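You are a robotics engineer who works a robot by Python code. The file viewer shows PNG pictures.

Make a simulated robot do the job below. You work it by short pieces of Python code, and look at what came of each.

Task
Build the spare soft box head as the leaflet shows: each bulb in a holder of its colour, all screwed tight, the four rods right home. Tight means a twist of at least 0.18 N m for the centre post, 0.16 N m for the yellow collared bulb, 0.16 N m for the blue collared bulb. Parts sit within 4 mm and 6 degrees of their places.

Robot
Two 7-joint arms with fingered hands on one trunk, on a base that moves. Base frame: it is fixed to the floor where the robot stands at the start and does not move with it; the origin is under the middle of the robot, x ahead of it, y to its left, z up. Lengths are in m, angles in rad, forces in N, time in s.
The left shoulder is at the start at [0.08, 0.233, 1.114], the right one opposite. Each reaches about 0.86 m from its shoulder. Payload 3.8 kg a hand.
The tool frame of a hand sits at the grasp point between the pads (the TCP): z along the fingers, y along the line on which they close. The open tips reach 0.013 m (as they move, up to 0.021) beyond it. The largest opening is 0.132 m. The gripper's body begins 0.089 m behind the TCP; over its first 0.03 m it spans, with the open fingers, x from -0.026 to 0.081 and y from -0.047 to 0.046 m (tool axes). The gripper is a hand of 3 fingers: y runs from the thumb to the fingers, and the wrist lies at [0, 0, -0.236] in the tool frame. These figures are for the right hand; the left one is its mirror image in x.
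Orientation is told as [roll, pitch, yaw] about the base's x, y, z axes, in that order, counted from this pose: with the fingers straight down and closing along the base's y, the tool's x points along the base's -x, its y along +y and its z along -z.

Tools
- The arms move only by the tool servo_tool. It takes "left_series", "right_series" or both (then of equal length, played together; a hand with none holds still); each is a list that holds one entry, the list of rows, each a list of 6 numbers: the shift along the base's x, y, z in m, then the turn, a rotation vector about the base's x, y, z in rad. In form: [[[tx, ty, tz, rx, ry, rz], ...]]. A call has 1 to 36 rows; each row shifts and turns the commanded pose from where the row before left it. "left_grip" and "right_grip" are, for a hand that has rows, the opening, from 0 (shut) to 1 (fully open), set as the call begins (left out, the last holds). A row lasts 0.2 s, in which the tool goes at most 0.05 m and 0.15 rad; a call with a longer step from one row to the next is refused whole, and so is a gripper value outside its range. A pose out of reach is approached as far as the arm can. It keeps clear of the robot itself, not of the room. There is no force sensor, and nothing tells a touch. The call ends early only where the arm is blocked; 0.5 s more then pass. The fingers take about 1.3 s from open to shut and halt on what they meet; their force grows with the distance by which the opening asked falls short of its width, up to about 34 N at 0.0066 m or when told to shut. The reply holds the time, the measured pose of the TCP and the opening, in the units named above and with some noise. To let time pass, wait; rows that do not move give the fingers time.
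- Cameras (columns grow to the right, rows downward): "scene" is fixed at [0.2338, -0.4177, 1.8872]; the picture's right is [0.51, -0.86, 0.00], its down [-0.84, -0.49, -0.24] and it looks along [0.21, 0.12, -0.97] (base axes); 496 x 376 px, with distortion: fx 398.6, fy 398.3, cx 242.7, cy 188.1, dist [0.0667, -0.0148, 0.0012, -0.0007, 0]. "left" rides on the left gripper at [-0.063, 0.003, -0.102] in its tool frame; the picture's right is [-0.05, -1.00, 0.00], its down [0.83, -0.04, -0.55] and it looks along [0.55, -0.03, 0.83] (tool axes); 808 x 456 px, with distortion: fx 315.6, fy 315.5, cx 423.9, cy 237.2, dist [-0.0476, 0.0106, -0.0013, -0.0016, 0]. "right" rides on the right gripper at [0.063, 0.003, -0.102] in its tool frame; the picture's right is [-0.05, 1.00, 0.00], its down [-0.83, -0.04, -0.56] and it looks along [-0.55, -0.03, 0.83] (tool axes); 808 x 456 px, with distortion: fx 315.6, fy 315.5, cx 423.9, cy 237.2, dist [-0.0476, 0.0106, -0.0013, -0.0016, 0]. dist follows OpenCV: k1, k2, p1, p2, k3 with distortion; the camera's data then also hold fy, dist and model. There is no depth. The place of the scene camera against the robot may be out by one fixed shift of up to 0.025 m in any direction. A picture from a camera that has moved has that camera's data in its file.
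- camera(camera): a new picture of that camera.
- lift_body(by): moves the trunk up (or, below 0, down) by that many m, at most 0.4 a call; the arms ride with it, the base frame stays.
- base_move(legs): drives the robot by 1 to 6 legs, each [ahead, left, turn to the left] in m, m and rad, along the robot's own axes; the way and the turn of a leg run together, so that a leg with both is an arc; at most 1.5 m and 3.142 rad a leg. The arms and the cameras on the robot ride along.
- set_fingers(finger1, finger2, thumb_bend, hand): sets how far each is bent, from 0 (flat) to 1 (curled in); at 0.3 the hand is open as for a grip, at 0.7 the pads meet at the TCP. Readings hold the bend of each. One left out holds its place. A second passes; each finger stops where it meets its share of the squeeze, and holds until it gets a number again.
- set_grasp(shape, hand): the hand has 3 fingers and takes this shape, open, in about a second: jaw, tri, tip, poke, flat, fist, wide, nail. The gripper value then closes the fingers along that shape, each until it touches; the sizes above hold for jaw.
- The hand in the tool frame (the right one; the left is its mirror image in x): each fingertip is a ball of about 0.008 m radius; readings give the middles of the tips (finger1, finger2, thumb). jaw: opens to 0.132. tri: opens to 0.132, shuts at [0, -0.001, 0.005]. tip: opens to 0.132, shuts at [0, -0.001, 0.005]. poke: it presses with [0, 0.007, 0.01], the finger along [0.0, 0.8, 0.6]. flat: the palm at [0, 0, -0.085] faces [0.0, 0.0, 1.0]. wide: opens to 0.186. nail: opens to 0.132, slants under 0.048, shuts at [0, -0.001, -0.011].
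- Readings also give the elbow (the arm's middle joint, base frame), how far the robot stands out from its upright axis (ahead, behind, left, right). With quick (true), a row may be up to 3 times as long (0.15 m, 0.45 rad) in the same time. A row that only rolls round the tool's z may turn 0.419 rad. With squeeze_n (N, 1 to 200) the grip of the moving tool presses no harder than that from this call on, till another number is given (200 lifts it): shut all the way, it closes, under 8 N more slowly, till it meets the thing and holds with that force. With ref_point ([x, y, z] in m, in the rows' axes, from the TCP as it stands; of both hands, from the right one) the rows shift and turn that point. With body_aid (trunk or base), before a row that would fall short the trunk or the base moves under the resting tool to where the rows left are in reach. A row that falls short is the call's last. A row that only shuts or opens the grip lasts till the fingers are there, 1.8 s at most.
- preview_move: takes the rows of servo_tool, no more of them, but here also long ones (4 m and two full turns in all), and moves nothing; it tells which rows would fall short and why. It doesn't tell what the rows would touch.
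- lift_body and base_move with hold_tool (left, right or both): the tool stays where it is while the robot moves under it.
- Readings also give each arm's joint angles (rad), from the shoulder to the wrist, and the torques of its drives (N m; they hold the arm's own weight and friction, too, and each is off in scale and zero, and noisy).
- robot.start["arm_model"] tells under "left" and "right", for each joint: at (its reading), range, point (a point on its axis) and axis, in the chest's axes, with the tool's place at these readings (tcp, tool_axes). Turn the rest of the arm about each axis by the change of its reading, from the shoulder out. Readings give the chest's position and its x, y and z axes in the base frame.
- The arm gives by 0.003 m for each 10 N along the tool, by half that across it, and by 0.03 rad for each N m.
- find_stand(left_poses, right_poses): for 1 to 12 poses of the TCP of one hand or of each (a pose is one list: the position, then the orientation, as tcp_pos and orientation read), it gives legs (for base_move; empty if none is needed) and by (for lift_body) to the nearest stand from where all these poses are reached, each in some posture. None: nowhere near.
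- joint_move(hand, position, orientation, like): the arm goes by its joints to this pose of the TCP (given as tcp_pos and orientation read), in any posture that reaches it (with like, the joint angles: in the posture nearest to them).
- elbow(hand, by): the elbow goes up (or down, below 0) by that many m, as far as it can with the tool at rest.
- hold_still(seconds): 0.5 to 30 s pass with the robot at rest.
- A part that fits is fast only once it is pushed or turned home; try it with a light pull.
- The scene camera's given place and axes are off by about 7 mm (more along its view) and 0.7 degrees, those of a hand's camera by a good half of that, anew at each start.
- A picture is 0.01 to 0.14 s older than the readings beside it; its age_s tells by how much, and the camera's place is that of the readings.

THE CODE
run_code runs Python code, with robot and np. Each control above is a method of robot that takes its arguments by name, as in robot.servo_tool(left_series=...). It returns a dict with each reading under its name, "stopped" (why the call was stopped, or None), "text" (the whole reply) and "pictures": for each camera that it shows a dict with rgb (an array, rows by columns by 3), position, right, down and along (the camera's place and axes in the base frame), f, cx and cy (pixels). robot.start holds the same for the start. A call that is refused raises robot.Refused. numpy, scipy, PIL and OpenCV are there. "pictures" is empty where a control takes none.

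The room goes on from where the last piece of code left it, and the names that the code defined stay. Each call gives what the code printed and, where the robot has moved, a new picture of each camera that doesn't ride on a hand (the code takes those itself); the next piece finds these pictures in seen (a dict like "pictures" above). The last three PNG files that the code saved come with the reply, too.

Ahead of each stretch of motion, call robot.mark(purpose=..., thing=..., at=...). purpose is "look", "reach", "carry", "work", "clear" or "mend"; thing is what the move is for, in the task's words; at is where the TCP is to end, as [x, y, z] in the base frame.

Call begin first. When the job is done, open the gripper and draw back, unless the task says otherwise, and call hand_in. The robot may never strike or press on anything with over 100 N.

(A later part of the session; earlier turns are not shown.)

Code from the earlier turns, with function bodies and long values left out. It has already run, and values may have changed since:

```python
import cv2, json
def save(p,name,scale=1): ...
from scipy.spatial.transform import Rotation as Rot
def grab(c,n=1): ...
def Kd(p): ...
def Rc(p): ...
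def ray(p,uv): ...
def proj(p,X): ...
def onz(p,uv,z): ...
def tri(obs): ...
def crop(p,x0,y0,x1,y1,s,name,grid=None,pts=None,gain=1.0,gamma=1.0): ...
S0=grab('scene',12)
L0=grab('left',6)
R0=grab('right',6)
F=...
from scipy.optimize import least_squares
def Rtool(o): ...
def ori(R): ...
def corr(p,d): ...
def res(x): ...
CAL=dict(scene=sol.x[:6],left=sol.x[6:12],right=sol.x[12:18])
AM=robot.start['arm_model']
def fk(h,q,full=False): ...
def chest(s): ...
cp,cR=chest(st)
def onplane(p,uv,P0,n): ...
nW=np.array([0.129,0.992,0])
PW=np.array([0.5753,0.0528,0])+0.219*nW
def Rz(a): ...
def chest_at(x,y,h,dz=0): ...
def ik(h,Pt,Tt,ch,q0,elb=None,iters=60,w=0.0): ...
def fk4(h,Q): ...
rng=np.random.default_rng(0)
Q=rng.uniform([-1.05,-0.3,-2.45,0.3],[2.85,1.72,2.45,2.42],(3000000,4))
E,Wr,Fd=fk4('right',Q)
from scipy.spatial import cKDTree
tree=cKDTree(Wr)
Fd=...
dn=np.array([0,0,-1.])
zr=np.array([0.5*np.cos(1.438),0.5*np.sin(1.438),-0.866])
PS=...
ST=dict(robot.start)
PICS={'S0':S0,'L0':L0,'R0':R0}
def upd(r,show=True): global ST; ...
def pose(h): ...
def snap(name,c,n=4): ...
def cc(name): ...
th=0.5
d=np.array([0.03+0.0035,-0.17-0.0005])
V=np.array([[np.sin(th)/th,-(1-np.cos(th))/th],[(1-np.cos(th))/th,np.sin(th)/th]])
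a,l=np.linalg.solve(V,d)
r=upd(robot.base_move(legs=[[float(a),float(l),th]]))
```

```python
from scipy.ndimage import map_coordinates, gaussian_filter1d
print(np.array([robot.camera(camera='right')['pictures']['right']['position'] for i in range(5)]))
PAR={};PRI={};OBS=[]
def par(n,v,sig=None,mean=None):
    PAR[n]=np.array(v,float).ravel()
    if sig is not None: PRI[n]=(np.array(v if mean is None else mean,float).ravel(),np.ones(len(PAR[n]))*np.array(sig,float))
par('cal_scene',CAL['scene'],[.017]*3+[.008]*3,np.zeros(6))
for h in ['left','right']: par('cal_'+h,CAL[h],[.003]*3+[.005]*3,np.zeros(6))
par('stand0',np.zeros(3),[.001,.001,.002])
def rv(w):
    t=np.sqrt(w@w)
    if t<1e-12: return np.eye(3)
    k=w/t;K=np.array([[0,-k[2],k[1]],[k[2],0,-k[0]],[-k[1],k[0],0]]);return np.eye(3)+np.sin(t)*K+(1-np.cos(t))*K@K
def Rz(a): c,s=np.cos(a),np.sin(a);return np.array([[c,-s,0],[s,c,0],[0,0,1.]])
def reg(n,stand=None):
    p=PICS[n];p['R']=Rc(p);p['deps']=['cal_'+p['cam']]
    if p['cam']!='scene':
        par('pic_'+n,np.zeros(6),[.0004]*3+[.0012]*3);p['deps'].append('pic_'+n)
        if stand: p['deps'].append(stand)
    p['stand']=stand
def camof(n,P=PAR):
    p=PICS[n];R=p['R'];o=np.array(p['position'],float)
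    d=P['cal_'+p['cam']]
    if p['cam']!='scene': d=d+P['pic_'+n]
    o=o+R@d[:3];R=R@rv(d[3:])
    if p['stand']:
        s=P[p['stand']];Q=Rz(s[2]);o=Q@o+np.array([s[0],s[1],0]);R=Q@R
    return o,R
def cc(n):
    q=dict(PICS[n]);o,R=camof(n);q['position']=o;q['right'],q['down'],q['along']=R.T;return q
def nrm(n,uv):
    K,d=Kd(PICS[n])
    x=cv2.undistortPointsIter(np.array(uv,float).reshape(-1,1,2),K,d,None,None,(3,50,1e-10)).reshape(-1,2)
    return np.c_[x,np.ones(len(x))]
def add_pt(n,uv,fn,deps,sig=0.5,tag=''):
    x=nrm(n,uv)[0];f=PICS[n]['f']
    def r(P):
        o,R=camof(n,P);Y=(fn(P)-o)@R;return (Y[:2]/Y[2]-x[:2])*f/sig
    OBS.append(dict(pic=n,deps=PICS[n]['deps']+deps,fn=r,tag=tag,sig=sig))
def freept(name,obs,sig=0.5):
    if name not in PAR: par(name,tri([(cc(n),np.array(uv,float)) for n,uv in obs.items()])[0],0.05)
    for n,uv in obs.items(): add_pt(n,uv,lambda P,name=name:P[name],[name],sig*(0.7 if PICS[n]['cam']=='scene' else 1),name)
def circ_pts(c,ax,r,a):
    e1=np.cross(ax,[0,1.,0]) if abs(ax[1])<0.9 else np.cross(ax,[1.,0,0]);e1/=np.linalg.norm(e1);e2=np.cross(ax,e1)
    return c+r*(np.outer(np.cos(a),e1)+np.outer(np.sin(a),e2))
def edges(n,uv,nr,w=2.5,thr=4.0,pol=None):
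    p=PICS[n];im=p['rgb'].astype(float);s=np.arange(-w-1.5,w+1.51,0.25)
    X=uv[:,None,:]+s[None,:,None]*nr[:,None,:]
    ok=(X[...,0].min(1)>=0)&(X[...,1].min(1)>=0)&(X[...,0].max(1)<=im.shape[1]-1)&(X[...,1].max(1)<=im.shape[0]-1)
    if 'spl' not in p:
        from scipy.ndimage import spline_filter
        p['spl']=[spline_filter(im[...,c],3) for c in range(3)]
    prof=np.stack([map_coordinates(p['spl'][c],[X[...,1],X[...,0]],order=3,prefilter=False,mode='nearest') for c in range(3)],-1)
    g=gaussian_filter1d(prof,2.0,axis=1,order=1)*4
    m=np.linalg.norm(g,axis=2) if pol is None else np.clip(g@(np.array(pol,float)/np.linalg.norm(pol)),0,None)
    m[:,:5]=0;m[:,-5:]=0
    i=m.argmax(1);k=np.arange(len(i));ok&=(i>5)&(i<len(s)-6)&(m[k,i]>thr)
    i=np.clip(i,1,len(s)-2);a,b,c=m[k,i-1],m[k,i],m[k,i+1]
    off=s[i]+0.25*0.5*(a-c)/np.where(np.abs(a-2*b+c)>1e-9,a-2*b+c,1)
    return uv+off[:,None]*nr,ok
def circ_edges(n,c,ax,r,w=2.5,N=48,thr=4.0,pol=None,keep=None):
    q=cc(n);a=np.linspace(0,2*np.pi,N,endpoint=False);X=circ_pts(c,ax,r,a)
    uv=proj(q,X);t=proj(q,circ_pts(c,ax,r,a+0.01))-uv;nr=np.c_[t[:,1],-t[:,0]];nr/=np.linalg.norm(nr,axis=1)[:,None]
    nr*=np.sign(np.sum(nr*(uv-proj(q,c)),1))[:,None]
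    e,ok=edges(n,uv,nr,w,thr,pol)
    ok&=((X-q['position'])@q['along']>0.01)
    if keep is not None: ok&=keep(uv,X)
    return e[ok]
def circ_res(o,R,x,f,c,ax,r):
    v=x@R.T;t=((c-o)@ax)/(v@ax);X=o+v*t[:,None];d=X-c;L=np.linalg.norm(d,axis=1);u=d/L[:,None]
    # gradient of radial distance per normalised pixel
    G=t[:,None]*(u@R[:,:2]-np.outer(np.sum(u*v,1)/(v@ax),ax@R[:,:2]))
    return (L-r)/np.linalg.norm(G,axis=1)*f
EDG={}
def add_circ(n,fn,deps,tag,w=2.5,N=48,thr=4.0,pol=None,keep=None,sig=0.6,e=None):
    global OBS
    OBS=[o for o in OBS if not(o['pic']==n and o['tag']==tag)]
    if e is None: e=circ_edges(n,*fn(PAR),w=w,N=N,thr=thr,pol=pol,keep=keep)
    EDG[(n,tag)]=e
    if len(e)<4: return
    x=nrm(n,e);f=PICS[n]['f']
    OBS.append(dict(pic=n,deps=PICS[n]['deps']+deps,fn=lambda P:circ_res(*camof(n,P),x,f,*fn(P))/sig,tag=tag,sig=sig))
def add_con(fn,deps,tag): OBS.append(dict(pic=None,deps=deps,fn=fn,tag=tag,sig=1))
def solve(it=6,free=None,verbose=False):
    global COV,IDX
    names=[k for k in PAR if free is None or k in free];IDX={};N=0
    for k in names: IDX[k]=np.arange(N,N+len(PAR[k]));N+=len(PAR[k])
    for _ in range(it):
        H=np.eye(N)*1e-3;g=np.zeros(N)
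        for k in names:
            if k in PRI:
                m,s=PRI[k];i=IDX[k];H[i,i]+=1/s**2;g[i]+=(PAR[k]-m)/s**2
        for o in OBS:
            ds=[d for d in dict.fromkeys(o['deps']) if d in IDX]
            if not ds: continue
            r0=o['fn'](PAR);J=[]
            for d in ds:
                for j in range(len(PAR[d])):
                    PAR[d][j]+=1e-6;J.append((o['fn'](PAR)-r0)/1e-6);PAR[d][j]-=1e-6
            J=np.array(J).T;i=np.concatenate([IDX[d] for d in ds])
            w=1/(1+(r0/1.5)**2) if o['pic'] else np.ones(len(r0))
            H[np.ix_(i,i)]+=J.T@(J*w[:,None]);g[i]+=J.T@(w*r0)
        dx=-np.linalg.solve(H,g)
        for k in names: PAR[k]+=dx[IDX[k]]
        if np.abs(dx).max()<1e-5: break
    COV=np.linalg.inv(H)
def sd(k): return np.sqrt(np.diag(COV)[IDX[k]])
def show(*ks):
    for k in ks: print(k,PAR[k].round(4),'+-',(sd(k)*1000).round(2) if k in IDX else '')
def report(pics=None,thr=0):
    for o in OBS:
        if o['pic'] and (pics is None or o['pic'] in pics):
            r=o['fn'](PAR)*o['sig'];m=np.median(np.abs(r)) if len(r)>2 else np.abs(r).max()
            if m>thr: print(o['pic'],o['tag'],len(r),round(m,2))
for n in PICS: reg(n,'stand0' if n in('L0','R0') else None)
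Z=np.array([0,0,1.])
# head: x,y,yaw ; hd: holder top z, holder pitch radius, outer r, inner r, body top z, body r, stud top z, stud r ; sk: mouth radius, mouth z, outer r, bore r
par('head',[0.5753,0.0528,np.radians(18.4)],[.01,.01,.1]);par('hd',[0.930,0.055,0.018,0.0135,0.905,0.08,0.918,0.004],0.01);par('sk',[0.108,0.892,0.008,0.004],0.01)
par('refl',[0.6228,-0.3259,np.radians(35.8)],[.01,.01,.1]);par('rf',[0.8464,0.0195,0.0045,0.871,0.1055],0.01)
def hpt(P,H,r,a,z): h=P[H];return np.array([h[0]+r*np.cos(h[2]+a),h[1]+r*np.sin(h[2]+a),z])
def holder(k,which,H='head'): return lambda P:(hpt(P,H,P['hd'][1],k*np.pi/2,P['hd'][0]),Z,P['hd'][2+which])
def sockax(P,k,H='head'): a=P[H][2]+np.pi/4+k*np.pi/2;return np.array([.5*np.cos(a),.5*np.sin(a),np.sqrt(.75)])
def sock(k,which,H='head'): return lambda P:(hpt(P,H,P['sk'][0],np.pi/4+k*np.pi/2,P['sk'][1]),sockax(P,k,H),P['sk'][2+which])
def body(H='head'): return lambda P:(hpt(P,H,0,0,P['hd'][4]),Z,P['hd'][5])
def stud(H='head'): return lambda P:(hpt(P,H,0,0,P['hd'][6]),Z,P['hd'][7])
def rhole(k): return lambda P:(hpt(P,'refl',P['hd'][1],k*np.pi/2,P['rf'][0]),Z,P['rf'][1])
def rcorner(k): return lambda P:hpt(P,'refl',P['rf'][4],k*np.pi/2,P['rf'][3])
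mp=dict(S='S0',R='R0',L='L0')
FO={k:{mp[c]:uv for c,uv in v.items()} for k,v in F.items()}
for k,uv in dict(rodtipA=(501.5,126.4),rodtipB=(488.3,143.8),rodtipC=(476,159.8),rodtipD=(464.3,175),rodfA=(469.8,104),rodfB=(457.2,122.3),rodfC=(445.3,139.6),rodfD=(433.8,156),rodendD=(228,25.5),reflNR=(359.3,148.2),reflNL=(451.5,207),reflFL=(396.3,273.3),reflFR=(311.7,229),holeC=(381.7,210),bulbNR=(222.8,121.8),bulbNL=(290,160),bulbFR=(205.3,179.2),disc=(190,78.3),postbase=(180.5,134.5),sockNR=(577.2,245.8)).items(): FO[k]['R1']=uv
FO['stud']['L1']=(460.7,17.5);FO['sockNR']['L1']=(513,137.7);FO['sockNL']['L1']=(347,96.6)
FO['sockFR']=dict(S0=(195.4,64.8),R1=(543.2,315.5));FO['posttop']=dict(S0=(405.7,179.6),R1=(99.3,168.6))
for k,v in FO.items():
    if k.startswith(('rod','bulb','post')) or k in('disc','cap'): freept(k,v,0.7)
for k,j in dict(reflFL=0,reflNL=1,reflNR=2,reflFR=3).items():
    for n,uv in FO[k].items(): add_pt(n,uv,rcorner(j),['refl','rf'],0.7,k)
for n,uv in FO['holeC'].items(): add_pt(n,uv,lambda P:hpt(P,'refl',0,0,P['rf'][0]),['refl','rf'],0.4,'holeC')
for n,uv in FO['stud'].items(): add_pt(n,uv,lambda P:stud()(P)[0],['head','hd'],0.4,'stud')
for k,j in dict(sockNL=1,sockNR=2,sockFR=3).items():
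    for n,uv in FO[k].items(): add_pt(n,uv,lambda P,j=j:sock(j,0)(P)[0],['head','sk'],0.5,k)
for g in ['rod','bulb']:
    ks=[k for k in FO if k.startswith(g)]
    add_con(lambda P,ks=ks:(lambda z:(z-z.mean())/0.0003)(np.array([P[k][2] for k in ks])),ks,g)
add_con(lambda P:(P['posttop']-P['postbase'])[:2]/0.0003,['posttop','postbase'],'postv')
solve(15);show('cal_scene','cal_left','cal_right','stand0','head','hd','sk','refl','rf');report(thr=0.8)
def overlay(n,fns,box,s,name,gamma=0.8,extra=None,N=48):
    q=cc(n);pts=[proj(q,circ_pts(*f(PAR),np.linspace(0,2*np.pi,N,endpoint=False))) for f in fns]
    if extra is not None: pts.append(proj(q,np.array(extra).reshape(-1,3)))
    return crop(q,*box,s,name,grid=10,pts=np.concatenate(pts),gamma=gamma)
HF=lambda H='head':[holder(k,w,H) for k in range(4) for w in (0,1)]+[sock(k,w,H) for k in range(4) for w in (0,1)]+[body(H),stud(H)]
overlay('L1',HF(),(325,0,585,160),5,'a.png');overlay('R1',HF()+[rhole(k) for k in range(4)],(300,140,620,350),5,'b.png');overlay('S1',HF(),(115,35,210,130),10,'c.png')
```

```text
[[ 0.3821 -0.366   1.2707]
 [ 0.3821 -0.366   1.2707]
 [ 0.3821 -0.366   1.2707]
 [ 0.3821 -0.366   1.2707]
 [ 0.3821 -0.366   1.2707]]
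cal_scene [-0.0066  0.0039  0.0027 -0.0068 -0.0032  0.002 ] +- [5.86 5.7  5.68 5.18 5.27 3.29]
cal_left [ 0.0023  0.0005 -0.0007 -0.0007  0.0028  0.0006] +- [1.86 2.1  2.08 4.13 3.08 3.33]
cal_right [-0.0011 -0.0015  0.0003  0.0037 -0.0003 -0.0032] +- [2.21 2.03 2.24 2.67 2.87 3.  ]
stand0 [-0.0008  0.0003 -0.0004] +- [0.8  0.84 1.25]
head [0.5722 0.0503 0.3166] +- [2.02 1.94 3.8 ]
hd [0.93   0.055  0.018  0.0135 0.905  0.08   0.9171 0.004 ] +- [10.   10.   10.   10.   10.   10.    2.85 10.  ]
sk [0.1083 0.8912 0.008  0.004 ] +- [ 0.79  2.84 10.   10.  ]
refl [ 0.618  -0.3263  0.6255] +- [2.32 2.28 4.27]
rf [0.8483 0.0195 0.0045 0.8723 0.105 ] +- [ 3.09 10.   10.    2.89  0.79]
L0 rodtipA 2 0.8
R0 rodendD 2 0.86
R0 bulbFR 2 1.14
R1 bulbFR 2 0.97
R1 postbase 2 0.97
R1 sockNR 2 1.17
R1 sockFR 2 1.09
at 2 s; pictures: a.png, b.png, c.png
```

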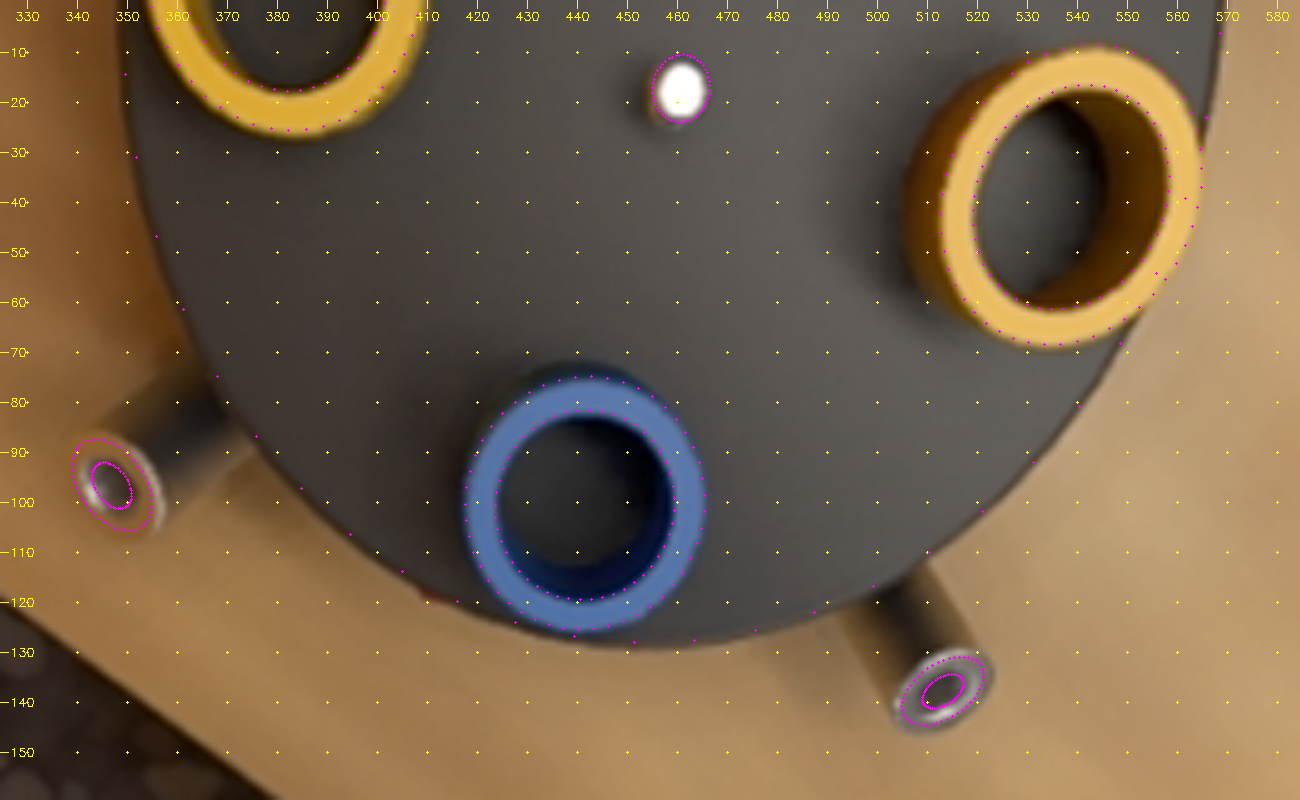

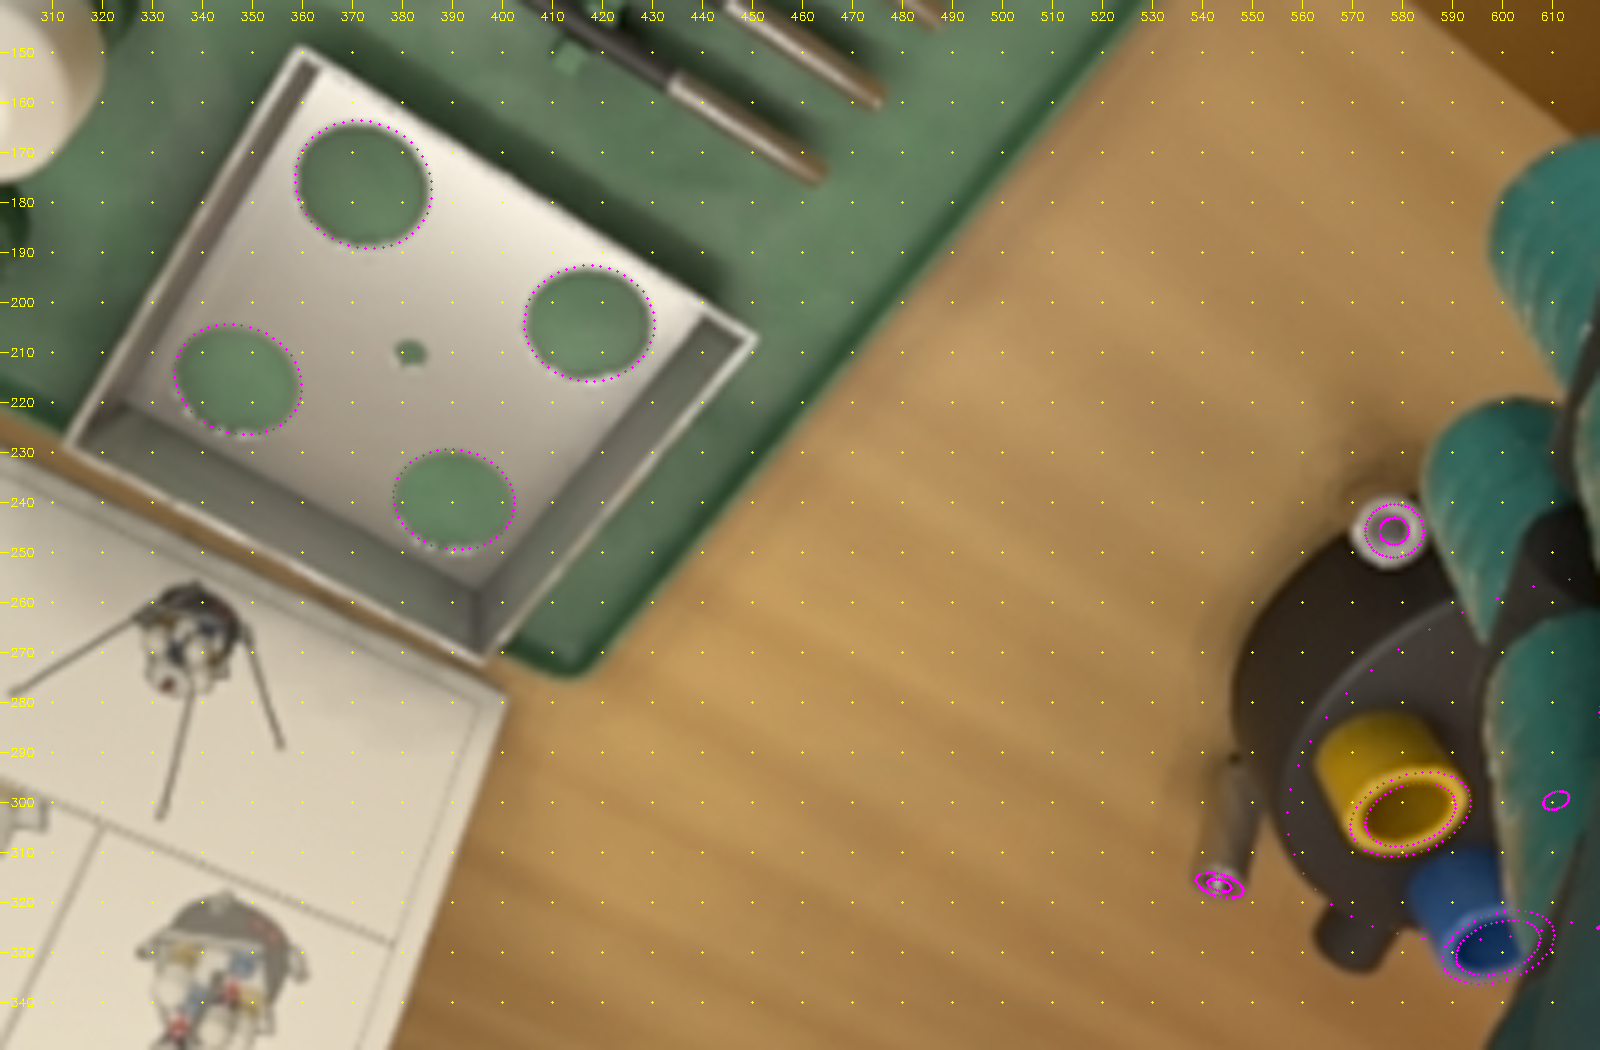

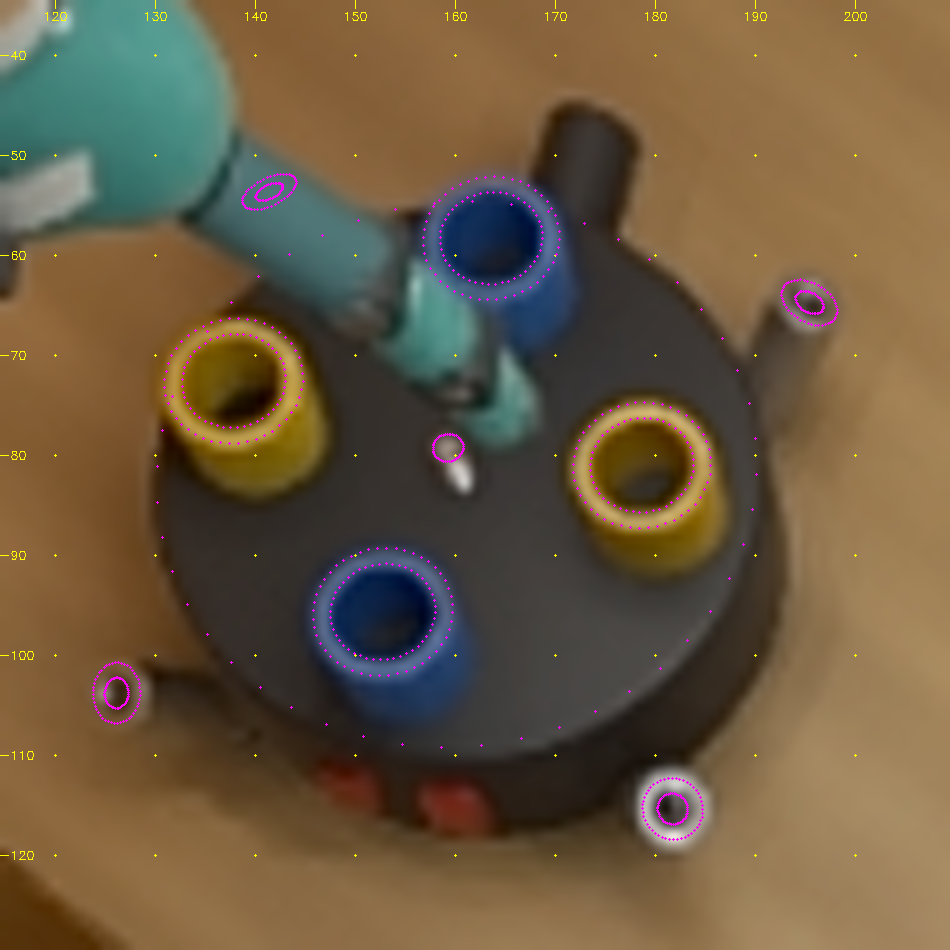

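```python
def add_holders(n,ks,H='head',w=2.0,keep=None,N=36):
    for k in ks:
        pol=[1,0.9,0.3] if k%2 else [0.8,0.9,1]
        add_circ(n,holder(k,1,H),[H,'hd'],f'hi{k}',w=w,pol=pol,keep=keep,N=N)
        add_circ(n,holder(k,0,H),[H,'hd'],f'ho{k}',w=w,pol=-np.array(pol),keep=keep,N=N)
PAR['sk'][2]=0.009;PAR['hd'][5]=0.0815;PAR['hd'][4]=0.901
for rep in range(2):
    add_holders('L0',[1,2,3]);add_holders('L1',[1,2,3]);add_holders('R1',[3],w=1.2);add_holders('S1',[1,2,3,0],w=0.9,N=16)
    for n in ['L0','L1']: add_circ(n,body(),['head','hd'],'body',w=2.5,N=90,pol=[1,.7,.3])
    add_circ('S1',body(),['head','hd'],'body',w=1.5,N=60,keep=lambda uv,X:((uv[:,0]<145)&(uv[:,1]>82))|((uv[:,0]>178)&(uv[:,1]<72)))
    for n in ['L0','R0','R1','S0']:
        for k in range(4):
            if n=='R0' and k in (1,2) or n=='L0' and k in (0,3): continue
            add_circ(n,rhole(k),['refl','rf','hd'],f'rh{k}',w=1.8,pol=[1,-0.3,0.6],N=30)
    for n in ['L0','L1','R1','S1']: add_circ(n,sock(2,0),['head','sk'],'so2',w=1.5,N=20)
    add_circ('L0',sock(2,1),['head','sk'],'si2',w=1.5,N=20,pol=[1,1,1])
    add_circ('L1',stud(),['head','hd'],'studr',w=1.8,N=20,pol=[-1,-1,-1])
    solve(8)
show('cal_scene','cal_left','cal_right','stand0','head','hd','sk','refl','rf','posttop','postbase','disc','cap','bulbNL','bulbNR','bulbFL','bulbFR','rodtipA','rodendA','rodtipD','rodendD',*[k for k in PAR if k.startswith('pic')]);report(thr=0.3)
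q=cc('R1');b=PAR['postbase']
def axh(q,uv,b):
    v=ray(q,np.array(uv,float));t=np.dot(b[:2]-q['position'][:2],v[:2])/np.dot(v[:2],v[:2]);X=q['position']+t*v;return X[2].round(4),np.linalg.norm(X[:2]-b[:2]).round(4)
for nm,uv in [('grip top c',(111,164)),('grip top edge',(102,153.5)),('grip bot edge',(134,141.5)),('grip bot edge2',(149.5,159.5)),('foot top',(168,132.5)),('foot top2',(176,143)),('foot bot',(177,127.3)),('stem',(155,138.7)),('pin',(105,162.5))]: print(nm,axh(q,uv,b))
b=PAR['bulbNR'];q=cc('R0')
for nm,uv in [('top edge',(304.5,303)),('sh edge',(299.5,294.5)),('sh edge',(329.5,301)),('cyl bot',(333.7,285)),('cyl bot',(306,280)),('collar',(313.7,272)),('collar',(330.5,275.5)),('stand top',(315,265.5)),('stand top',(335.3,272)),('stand bot',(337.5,268))]: print(nm,axh(q,uv,b))
q=cc('R1');print([np.linalg.norm(onz(q,np.array(uv),z)[:2]-PAR['disc'][:2]).round(4) for uv,z in [((159,62),.849),((230.5,88),.849),((183,37.5),.849),((183.5,74),PAR['disc'][2]),((193,87),PAR['disc'][2]),((187,76),PAR['disc'][2]),((191,82.3),PAR['disc'][2])]])
```

```text
cal_scene [-0.0069  0.0018  0.0056 -0.0087 -0.0036  0.0037] +- [4.2  4.34 5.31 3.77 3.49 3.03]
cal_left [ 0.0023 -0.0001 -0.0005 -0.0043  0.0043  0.0013] +- [1.74 1.93 1.99 2.06 2.08 2.75]
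cal_right [-0.0015 -0.001   0.0001  0.0054  0.0022 -0.0015] +- [2.15 1.92 2.16 2.17 2.55 2.77]
stand0 [-0.0008  0.0002  0.0002] +- [0.79 0.81 1.06]
head [0.5715 0.0493 0.3172] +- [1.91 1.87 3.14]
hd [0.9298 0.055  0.0179 0.0135 0.9015 0.0818 0.9185 0.0031] +- [2.37 0.35 0.12 0.09 2.52 0.53 2.5  0.09]
sk [0.1075 0.8922 0.0097 0.0057] +- [0.69 2.53 0.11 0.13]
refl [ 0.617  -0.3257  0.6252] +- [2.18 2.18 3.31]
rf [0.849  0.0189 0.0045 0.8732 0.1046] +- [ 2.71  0.13 10.    2.63  0.72]
posttop [ 0.6251 -0.6145  0.9759] +- [2.85 3.78 2.77]
postbase [ 0.6252 -0.6144  0.848 ] +- [2.86 3.78 3.48]
disc [ 0.5431 -0.6009  0.8582] +- [2.71 3.81 3.82]
cap [ 0.3935 -0.5784  0.8604] +- [2.61 3.75 4.49]
bulbNL [ 0.5528 -0.4485  0.9367] +- [2.32 2.75 2.7 ]
bulbNR [ 0.542  -0.5221  0.9367] +- [2.38 3.16 2.7 ]
bulbFL [ 0.6296 -0.4582  0.9367] +- [2.77 2.94 2.7 ]
bulbFR [ 0.6189 -0.5328  0.9367] +- [2.72 3.26 2.7 ]
rodtipA [ 0.4313 -0.2358  0.8657] +- [1.79 1.84 2.65]
rodendA [ 0.3894 -0.5537  0.8657] +- [2.35 3.36 2.65]
rodtipD [ 0.5087 -0.2461  0.8657] +- [1.87 1.89 2.65]
rodendD [ 0.467  -0.5628  0.8657] +- [2.27 3.38 2.65]
pic_L0 [-0.0001  0.0001  0.0003 -0.0002  0.0002 -0.0001] +- [0.37 0.36 0.33 1.09 1.06 1.05]
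pic_R0 [-0.0001 -0.0001  0.0003  0.0005 -0.0004  0.0005] +- [0.38 0.38 0.37 1.   1.01 1.03]
pic_L1 [ 0.0001 -0.0001 -0.0003 -0.0001  0.0001  0.0002] +- [0.37 0.36 0.33 1.09 1.06 1.05]
pic_R1 [ 0.      0.0001 -0.0003 -0.0002  0.0005 -0.0006] +- [0.38 0.38 0.37 1.01 1.02 1.03]
R0 rodtipA 2 0.52
L0 rodtipA 2 1.19
S0 rodtipB 2 0.33
R0 rodtipB 2 0.44
L0 rodtipB 2 0.87
S0 rodtipC 2 0.35
L0 rodtipC 2 0.96
S0 rodtipD 2 0.52
L0 rodtipD 2 0.92
R1 rodtipD 2 0.39
L0 rodfA 2 0.55
R1 rodfA 2 0.31
L0 rodfB 2 0.77
R1 rodfB 2 0.34
L0 rodfC 2 0.94
R1 rodfC 2 0.49
R0 rodfD 2 0.35
L0 rodfD 2 0.52
R1 rodfD 2 0.62
S0 rodendB 2 0.32
R0 rodendB 2 0.38
R0 rodendC 2 0.39
R0 rodendD 2 0.76
R1 rodendD 2 0.31
S0 bulbNR 2 0.5
R0 bulbNR 2 0.38
S0 bulbFL 2 0.41
R0 bulbFL 2 0.45
R0 bulbFR 2 0.96
R1 bulbFR 2 0.87
R1 postbase 2 1.06
R0 reflFL 2 0.66
R1 reflFL 2 0.49
S0 reflNL 2 0.38
S0 reflNR 2 0.38
R0 reflNR 2 0.43
L0 reflNR 2 0.37
S0 reflFR 2 0.31
R0 reflFR 2 0.53
L1 stud 2 0.35
L0 sockNL 2 0.61
R0 sockNL 2 2.12
R1 sockNR 2 0.46
R1 sockFR 2 0.84
L1 so2 20 0.66
R1 so2 20 0.44
S1 so2 12 1.59
grip top c (np.float64(0.9619), np.float64(0.0001))
grip top edge (np.float64(0.9618), np.float64(0.0117))
grip bot edge (np.float64(0.9189), np.float64(0.0111))
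grip bot edge2 (np.float64(0.9182), np.float64(0.0118))
foot top (np.float64(0.8656), np.float64(0.0065))
foot top2 (np.float64(0.8656), np.float64(0.0081))
foot bot (np.float64(0.846), np.float64(0.0081))
stem (np.float64(0.8903), np.float64(0.0057))
pin (np.float64(0.9661), np.float64(0.0032))
top edge (np.float64(0.9413), np.float64(0.0112))
sh edge (np.float64(0.9297), np.float64(0.0227))
sh edge (np.float64(0.9232), np.float64(0.0219))
cyl bot (np.float64(0.8874), np.float64(0.02))
cyl bot (np.float64(0.8972), np.float64(0.023))
collar (np.float64(0.8739), np.float64(0.0172))
collar (np.float64(0.868), np.float64(0.0099))
stand top (np.float64(0.8584), np.float64(0.0196))
stand top (np.float64(0.8563), np.float64(0.0154))
stand bot (np.float64(0.845), np.float64(0.0166))
[np.float64(0.0414), np.float64(0.0426), np.float64(0.0419), np.float64(0.0079), np.float64(0.0097), np.float64(0.0039), np.float64(0.0045)]
at 2 s; pictures: none, as the robot has not moved
```

```python
def toolcam(n,h='right'):
    q=cc(n);P0,R0_=PICS[n]['tcp'];t=dict(q)
    t['position']=R0_.T@(q['position']-P0)
    for k in ['right','down','along']: t[k]=R0_.T@q[k]
    return t
tc=toolcam('R1');print(tc['position'],tc['along'])
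ex=np.array([1.,0,0])
for nm,uv,x in [('f dist',(651,192.5),0.022),('f mid',(685,252.5),0.023),('t dist',(228,238.5),0.011),('t mid',(212.5,297.5),0.012)]:
    print(nm,onplane(tc,uv,ex*x,ex).round(4))
tips=np.array(ST['right_fingertips'])
a=np.linspace(0,2*np.pi,30);pts=[]
for t in tips:
    ax=t-tc['position'];ax/=np.linalg.norm(ax);pts.append(proj(tc,circ_pts(t,ax,0.008,a)))
crop(PICS['R1'],150,140,780,456,2.5,'a.png',grid=20,pts=np.concatenate(pts),gamma=0.6)
crop(PICS['S1'],80,0,180,95,12,'b.png',grid=10,gamma=0.7)
ch=chest(ST)
yawR=PAR['refl'][2]-np.pi/4
for e in [(0.40,-0.55,1.12),(0.42,-0.5,1.2)]:
    for Pt in [(0.617,-0.3257,0.95),(0.617,-0.3257,0.865)]:
        print(ik('right',Pt,Rtool([0,0,yawR]),ch,[1.5,1.0,0,1.4,-1,1.5,2.0],np.array(e)))
r=robot.preview_move(right_series=[[[0.18,0.01,-0.22,0,0,-0.66],[0,0,-0.085,0,0,0]]]);print(r['text'])
```

```text
[ 0.06417197 -0.00042603 -0.10048675] [-0.55014632 -0.02651011  0.83464738]
f dist [ 0.022   0.0646 -0.0177]
f mid [ 0.023   0.0532 -0.0482]
t dist [ 0.011 -0.067 -0.016]
t mid [ 0.012  -0.0554 -0.0447]
(array([ 0.99023916,  1.65219937, -0.32112139,  1.85822386, -1.42365522,
        1.75118593,  2.77831037]), np.float64(1.946392716095733e-05), np.float64(0.0001134475389576615), array([ 0.44568918, -0.56406083,  1.12861937]))
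(array([ 0.94437033,  1.66402803, -0.54317765,  1.89943333, -1.49869545,
        1.49347546,  2.77729234]), np.float64(1.5407077843303106e-05), np.float64(9.057012287151728e-05), array([ 0.44280185, -0.56797169,  1.12215969]))
(array([ 2.29114962,  1.81259703, -1.85324216,  1.89285435, -1.29776474,
        1.47013602,  2.71744665]), np.float64(3.209982785474671e-05), np.float64(0.00018961566755343074), array([ 0.42954134, -0.55760385,  1.20835558]))
(array([ 2.44965351,  1.72767444, -2.31344001,  1.91076305, -1.34556697,
        1.15487869,  2.72413473]), np.float64(1.6203687492225557e-05), np.float64(9.171432614707968e-05), array([ 0.4428097 , -0.54023411,  1.21554698]))
every row is in reach
right fingertips at the last pose, as now bent (base frame): [[0.619, -0.254, 0.86], [0.643, -0.258, 0.86], [0.607, -0.403, 0.861]]
at 2 s; pictures: scene, a.png, b.png
```

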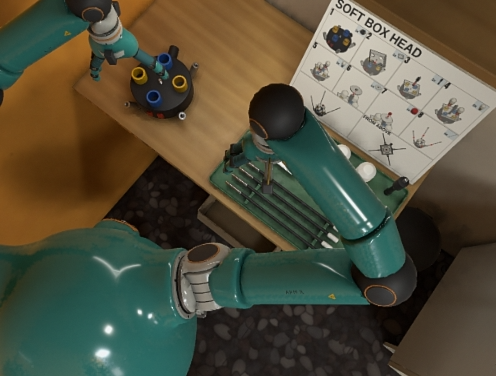

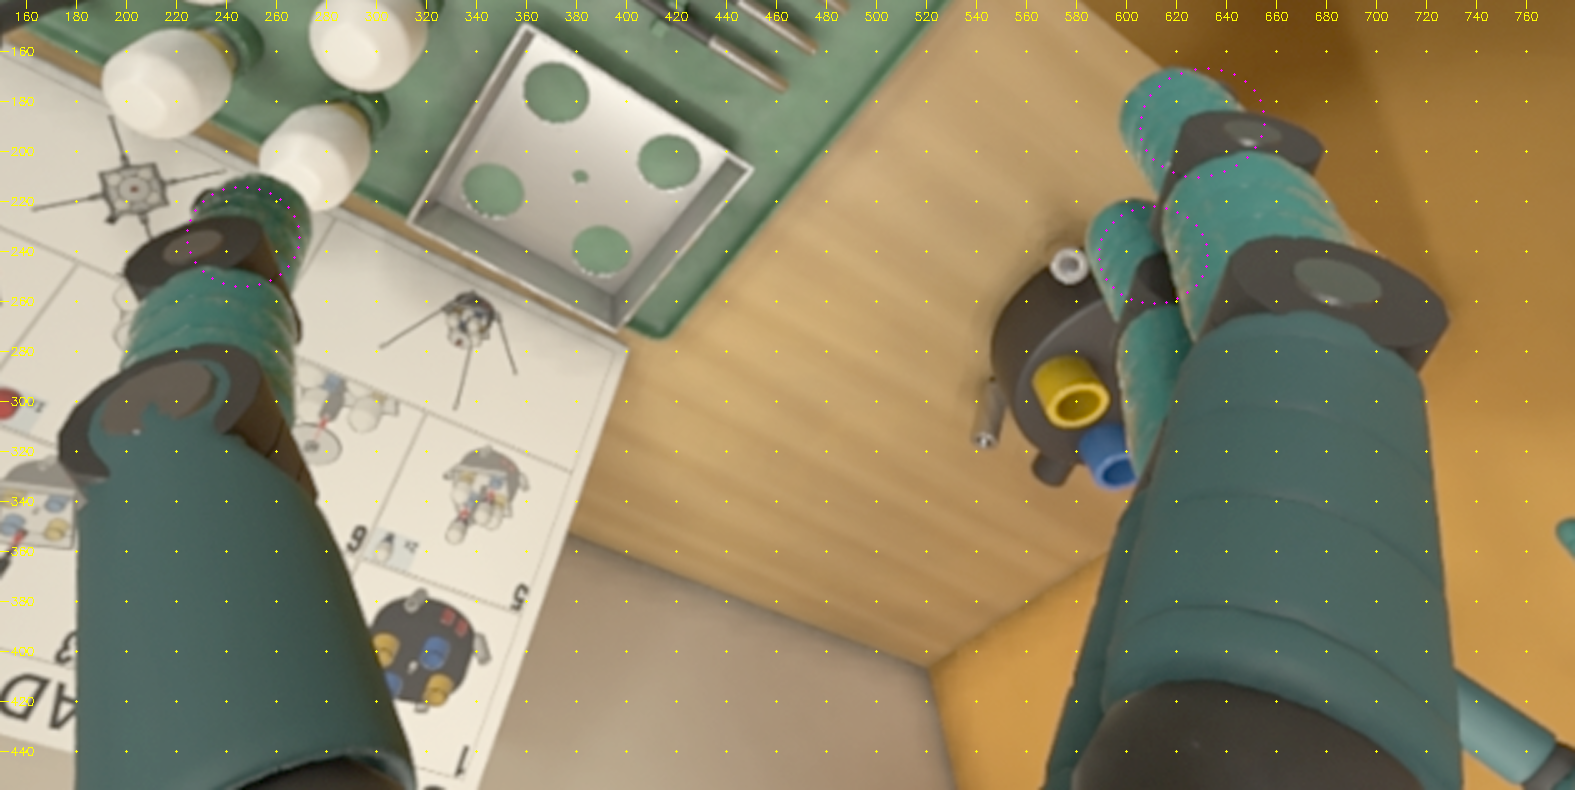

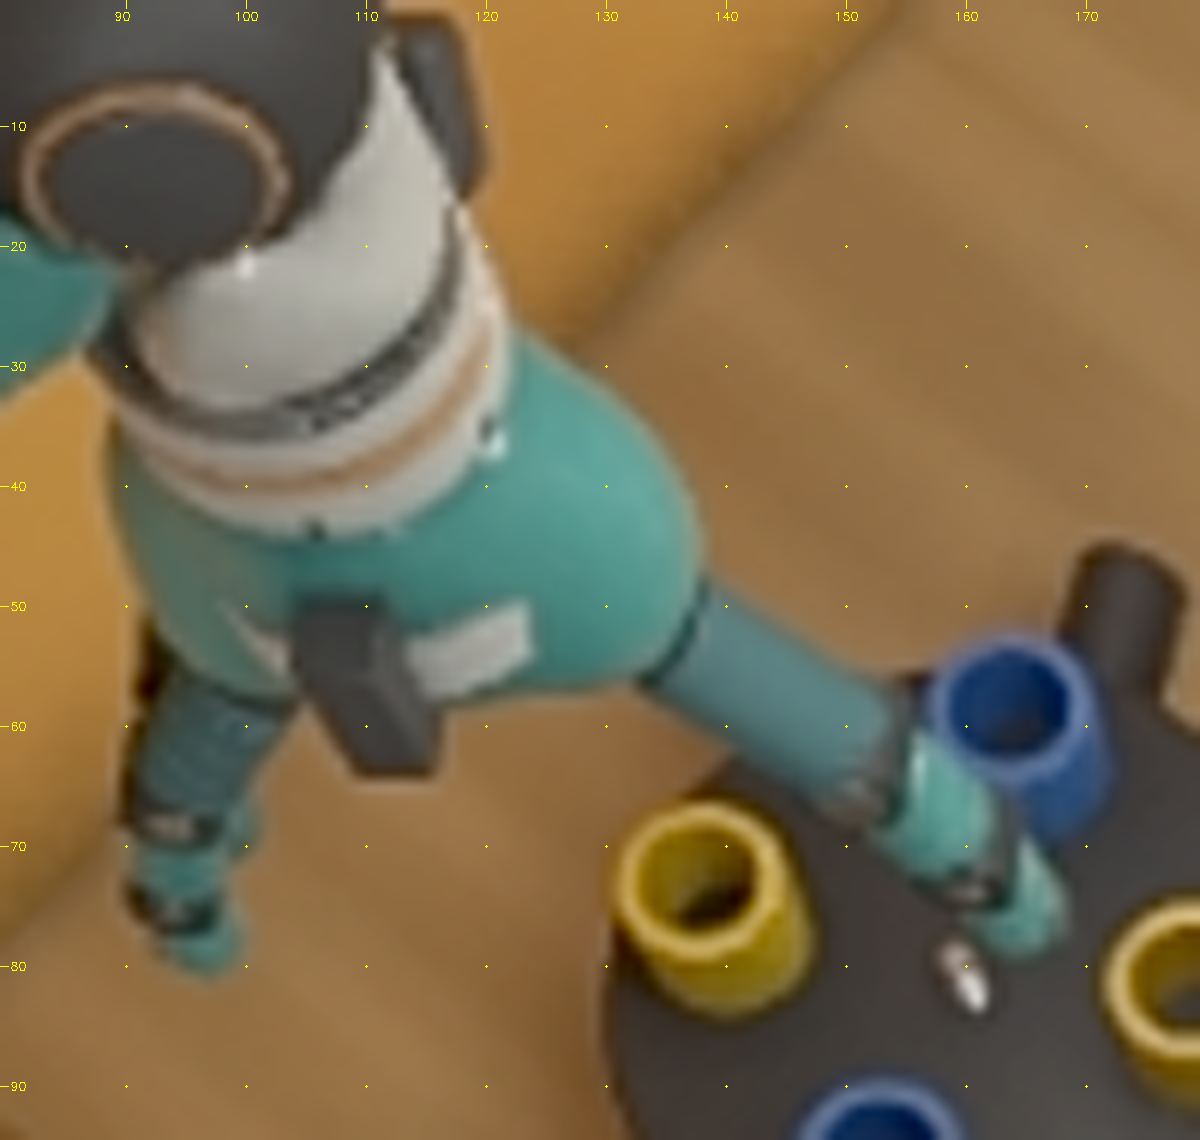

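```python
def wallgap(X): return (PW+np.array([-0.003,-0.003,0])-np.array(X))@nW
PL=np.array([0.41,0.08,0.985]);oL=[0,np.radians(-100),np.radians(-14)]
q0=np.array(ST['left_joint angles'])
for e in [(0.0,0.1,0.8),(0.0,0.18,0.82)]:
  for g in [[0.2,0.3,0,2.2,-1.5,0.5,-0.3],[0.2,0.3,0,2.2,0,-0.5,0],[0.2,0.3,0,2.2,-1.5,0.5,-1.5]]:
    q1,e1,e2,el=ik('left',PL,Rtool(oL),ch,g,np.array(e));print(q1.round(2),round(e1,4),round(e2,4),el.round(3))
q1,e1,e2,el=ik('left',PL,Rtool(oL),ch,[0.2,0.3,0,2.2,-1.5,0.5,-0.3],np.array((0.0,0.15,0.8)))
print(q1.round(2))
for t in np.linspace(0,1,11):
    P_,T,pts,_=fk('left',q0+t*(q1-q0),True);c,R=ch
    print(round(t,1),(c+R@P_).round(3),(R@T)[:,2].round(2),'elb',(c+R@pts[3]).round(3),round(wallgap(c+R@pts[3]),3),round(wallgap(c+R@P_),3))
r=robot.preview_move(right_series=[[[0.18,0.01,-0.22,0,0,-0.66],[0,0,-0.085,0,0,0],[0,0,0.1,0,0,0],[-0.045,0.375,0,0,0,1.26],[0,0,-0.045,0,0,0],[0,0,0.1,0,0,0],[0.053,-0.664,0,0,0,0],[0,0,-0.07,0,0,0],[0,0,0.11,0,0,0],[-0.053,0.664,0,0,0,3.0],[0,0,-0.06,0,0,0]]]);print(r['text'])
```

```text
[ 0.3   0.11 -0.15  2.44 -2.33  0.67 -2.1 ] 0.0001 0.0002 [-0.053  0.09   0.768]
[ 0.3   0.11 -0.15  2.44  0.81 -0.67  1.04] 0.0001 0.0002 [-0.053  0.089  0.768]
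[ 0.3   0.11 -0.15  2.44 -2.33  0.67 -2.1 ] 0.0001 0.0002 [-0.053  0.089  0.768]
[ 0.37  0.44 -0.31  2.44 -2.71  0.45 -1.54] 0.0001 0.0002 [-0.067  0.19   0.791]
[ 0.37  0.44 -0.31  2.44  0.44 -0.45  1.59] 0.0001 0.0002 [-0.067  0.188  0.791]
[ 0.37  0.44 -0.31  2.44 -2.7   0.45 -1.55] 0.0001 0.0002 [-0.067  0.189  0.791]
[ 0.34  0.31 -0.24  2.44 -2.51  0.53 -1.82]
0.0 [0.495 0.038 1.08 ] [ 0.  0. -1.] elb [0.278 0.202 1.19 ] 0.107 0.24
0.1 [0.511 0.015 1.017] [ 0.07 -0.13 -0.99] elb [0.281 0.216 1.131] 0.092 0.262
0.2 [ 0.519 -0.013  0.967] [ 0.14 -0.27 -0.95] elb [0.274 0.226 1.071] 0.082 0.288
0.3 [ 0.521 -0.039  0.932] [ 0.23 -0.42 -0.88] elb [0.257 0.233 1.012] 0.078 0.314
0.4 [ 0.52  -0.059  0.913] [ 0.34 -0.55 -0.76] elb [0.23  0.235 0.957] 0.08 0.334
0.5 [ 0.516 -0.069  0.908] [ 0.45 -0.64 -0.62] elb [0.195 0.232 0.906] 0.088 0.344
0.6 [ 0.509 -0.064  0.914] [ 0.58 -0.68 -0.45] elb [0.152 0.224 0.862] 0.101 0.341
0.7 [ 0.498 -0.045  0.927] [ 0.71 -0.65 -0.27] elb [0.103 0.211 0.827] 0.12 0.322
0.8 [ 0.479 -0.011  0.944] [ 0.82 -0.56 -0.11] elb [0.049 0.194 0.8  ] 0.144 0.291
0.9 [0.451 0.033 0.964] [ 0.91 -0.41  0.04] elb [-0.007  0.173  0.784] 0.172 0.252
1.0 [0.41  0.08  0.985] [ 0.96 -0.24  0.17] elb [-0.064  0.148  0.778] 0.204 0.21
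right hand would fall short: row 4, 5, 6, 11 (row 4: the arm would meet the other arm; short by 0.021 m and 0.07 rad; the last pose is in reach with the trunk moved by 0.05 m; with body_aid the robot looks for a place from which the rows are in reach)
right fingertips at the last pose, as now bent (base frame): [[0.641, 0.013, 0.995], [0.627, -0.006, 0.995], [0.513, 0.09, 0.996]]
at 2 s; pictures: scene
```

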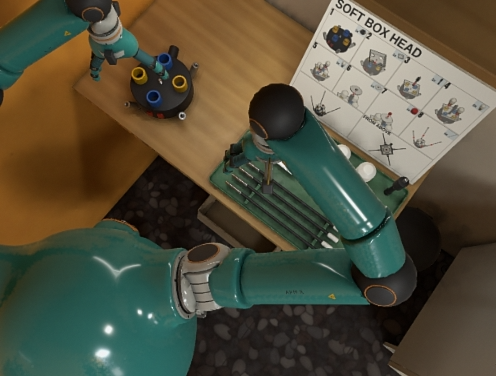

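```python
CMD={h:pose(h) for h in ['left','right']}
def resync(h): CMD[h]=pose(h)
def dense(h,wps,v=0.045,w=0.14,blend=0.04,start=None):
    """wps: (P, R or rotvec increment or None, [v]) -> dense poses with cost"""
    P0,R0_=start if start is not None else CMD[h];Ps=[np.array(P0)];Rs=[R0_];rvs=[];vs=[]
    for wp in wps:
        P1=Ps[-1] if wp[0] is None else np.array(wp[0],float);r=wp[1]
        if r is None: d=np.zeros(3)
        elif np.ndim(r)==1: d=np.array(r,float)
        else: d=Rot.from_matrix(r@Rs[-1].T).as_rotvec()
        Ps.append(P1);rvs.append(d);Rs.append(rv(d)@Rs[-1]);vs.append(wp[2] if len(wp)>2 else v)
    M=120;PP=[Ps[0]];RR=[Rs[0]];VV=[vs[0]]
    for i in range(len(wps)):
        for t in np.linspace(0,1,M+1)[1:]:
            PP.append(Ps[i]+t*(Ps[i+1]-Ps[i]));RR.append(rv(rvs[i]*t)@Rs[i]);VV.append(vs[i])
    PP=np.array(PP)
    for i in range(1,len(wps)):
        a=np.linalg.norm(Ps[i]-Ps[i-1]);b=np.linalg.norm(Ps[i+1]-Ps[i])
        if min(a,b)<1e-4 or blend<=0: continue
        r=min(blend,a*.48,b*.48);i0=i*M-max(1,int(M*r/a));i1=i*M+max(1,int(M*r/b))
        A,B_=PP[i0].copy(),PP[i1].copy();u=np.r_[np.linspace(0,.5,i*M-i0+1),np.linspace(.5,1,i1-i*M+1)[1:]][:,None]
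        PP[i0:i1+1]=(1-u)**2*A+2*u*(1-u)*Ps[i]+u**2*B_
    RO=Rot.from_matrix(np.array(RR));dr=(RO[1:]*RO[:-1].inv()).magnitude();dp=np.linalg.norm(np.diff(PP,axis=0),axis=1)
    s=np.r_[0,np.cumsum(np.maximum(np.maximum(dp/np.array(VV[1:]),dr/w),1e-9))]
    return PP,RO,s
from scipy.spatial.transform import Slerp
def nrows(s,ease=True): return max(1,int(np.ceil(s[-1]+(1.0 if ease and s[-1]>1.2 else 0))))
def torows(D,n=None,ease=True):
    PP,RO,s=D;n=n or nrows(s,ease);wt=np.ones(n)
    if ease and n>=3 and n>=s[-1]+1-1e-9: wt[0]=wt[-1]=0.5
    u=np.clip(np.r_[0,np.cumsum(wt)]/wt.sum()*s[-1],0,s[-1])
    Pk=np.stack([np.interp(u,s,PP[:,j]) for j in range(3)],1);Rk=Slerp(s,RO)(u)
    return np.c_[np.diff(Pk,axis=0),(Rk[1:]*Rk[:-1].inv()).as_rotvec()]
def apply(h,rows):
    P_,R_=CMD[h]
    for r in rows: P_=P_+r[:3];R_=rv(np.array(r[3:]))@R_
    CMD[h]=(P_,R_)
def send(rows,show=True,**kw):
    n=len(next(iter(rows.values())));r=None
    for i in range(0,n,36):
        a={h+'_series':[np.round(rows[h][i:i+36],6).tolist()] for h in rows}
        r=robot.servo_tool(**a,**(kw if i==0 else {}));upd(r,False)
        for h in rows: apply(h,np.array(rows[h][i:i+36]))
        if r['stopped']: print('STOPPED',r['stopped']);break
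    extra=[l for l in r['text'].split('\n') if not l.startswith(('left_','right_','time_s','trunk travel','robot x','stands out','chest '))]
    if extra: print('NOTE',extra)
    if show:
        for h in rows:
            P_,R_=pose(h)
            print(f"t{r['time_s']} {h} n={n}",P_,ST[h+'_orientation'],'err mm',((P_-CMD[h][0])*1000).round(1),'mrad',(Rot.from_matrix(R_@CMD[h][1].T).as_rotvec()*1000).round(0),'w',ST[h+'_gripper_width'],'elb',ST[h+'_elbow'],'\n   q',ST[h+'_joint angles'],'tq',ST[h+'_joint torques'],'chest',ST['chest position'])
    return r
def plan(left=None,right=None,**kw):
    D={h:dense(h,w_,**kw) for h,w_ in [('left',left),('right',right)] if w_}
    n=max(nrows(d[2]) for d in D.values())
    return {h:torows(d,n) for h,d in D.items()}
def pv(rows):
    n=len(next(iter(rows.values())));k=int(np.ceil(n/36));a={}
    for h in rows:
        o=[]
        for i in range(0,n,k):
            b=np.array(rows[h][i:i+k]);R_=np.eye(3)
            for r in b: R_=rv(r[3:])@R_
            o.append(np.r_[b[:,:3].sum(0),Rot.from_matrix(R_).as_rotvec()].round(6).tolist())
        a[h+'_series']=[o]
    t=robot.preview_move(**a)['text'];t=' | '.join(l for l in t.split('\n') if 'fingertips' not in l);print('preview',n,'rows:',t);return 'every row is in reach' in t
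def go(left=None,right=None,check=True,show=True,pk={},**kw):
    rows=plan(left,right,**pk)
    if check and not pv(rows): raise RuntimeError('not in reach')
    return send(rows,show=show,**kw)
def Rd(yaw): return Rtool([0,0,yaw])
D_=np.radians
robot.mark(purpose='reach',thing='reflector',at=[0.617,-0.326,0.865])
r=robot.set_grasp(shape='wide',hand='right');upd(r,False);print(ST['right_fingertips'],ST['right_gripper_width'],ST['right_bend'])
go(left=[([0.505,0.05,1.06],Rtool([0,D_(-32),D_(12)]))],right=[([0.56,-0.329,1.02],Rd(D_(2)))])
print(wallgap(ST['left_elbow']))
snap('R2','right');snap('L2','left');reg('R2');reg('L2')
save(PICS['R2'],'a.png',2);save(PICS['L2'],'b.png',1)
```

```text
[[0.0126, 0.099, -0.0112], [-0.0115, 0.1, -0.0117], [-0.0001, -0.1005, -0.0151]] 0.1835 [0.04, 0.04, 0.0]
preview 6 rows: every row is in reach
STOPPED stopped in row 6 (left hand): the arm was blocked; the commanded pose is now the measured one
NOTE ["left joints allow a turn about the tool's z of: [2.618, -3.316]", "right joints allow a turn about the tool's z of: [0.698, -5.585]", 'stopped in row 6 (left hand): the arm was blocked; the commanded pose is now the measured one']
t4.8 left n=6 [0.5039 0.0469 1.0632] [-0.01, -0.48, 0.251] err mm [-1.1 -3.1  3.2] mrad [-26.  74.  37.] w 0.132 elb [0.2395, 0.2642, 1.1953] 
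   q [2.143, 0.716, -1.082, 1.768, -1.744, 1.663, -0.305] tq [16.07, 3.63, 5.5, -2.6, -0.5, -0.12, -0.13] chest [0.0619, -0.1545, 1.0999]
t4.8 right n=6 [ 0.5424 -0.333   1.041 ] [-0.001, 0.01, 0.102] err mm [-17.6  -4.   21. ] mrad [-2. 10. 67.] w 0.1834 elb [0.3679, -0.5706, 1.2671] 
   q [0.735, 2.168, -0.096, 1.995, -0.96, 1.55, 2.475] tq [5.11, 8.94, 5.78, -2.37, -0.02, -0.1, -0.02] chest [0.0619, -0.1545, 1.0999]
0.04940079500000003
at 5 s; pictures: scene, a.png, b.png
```

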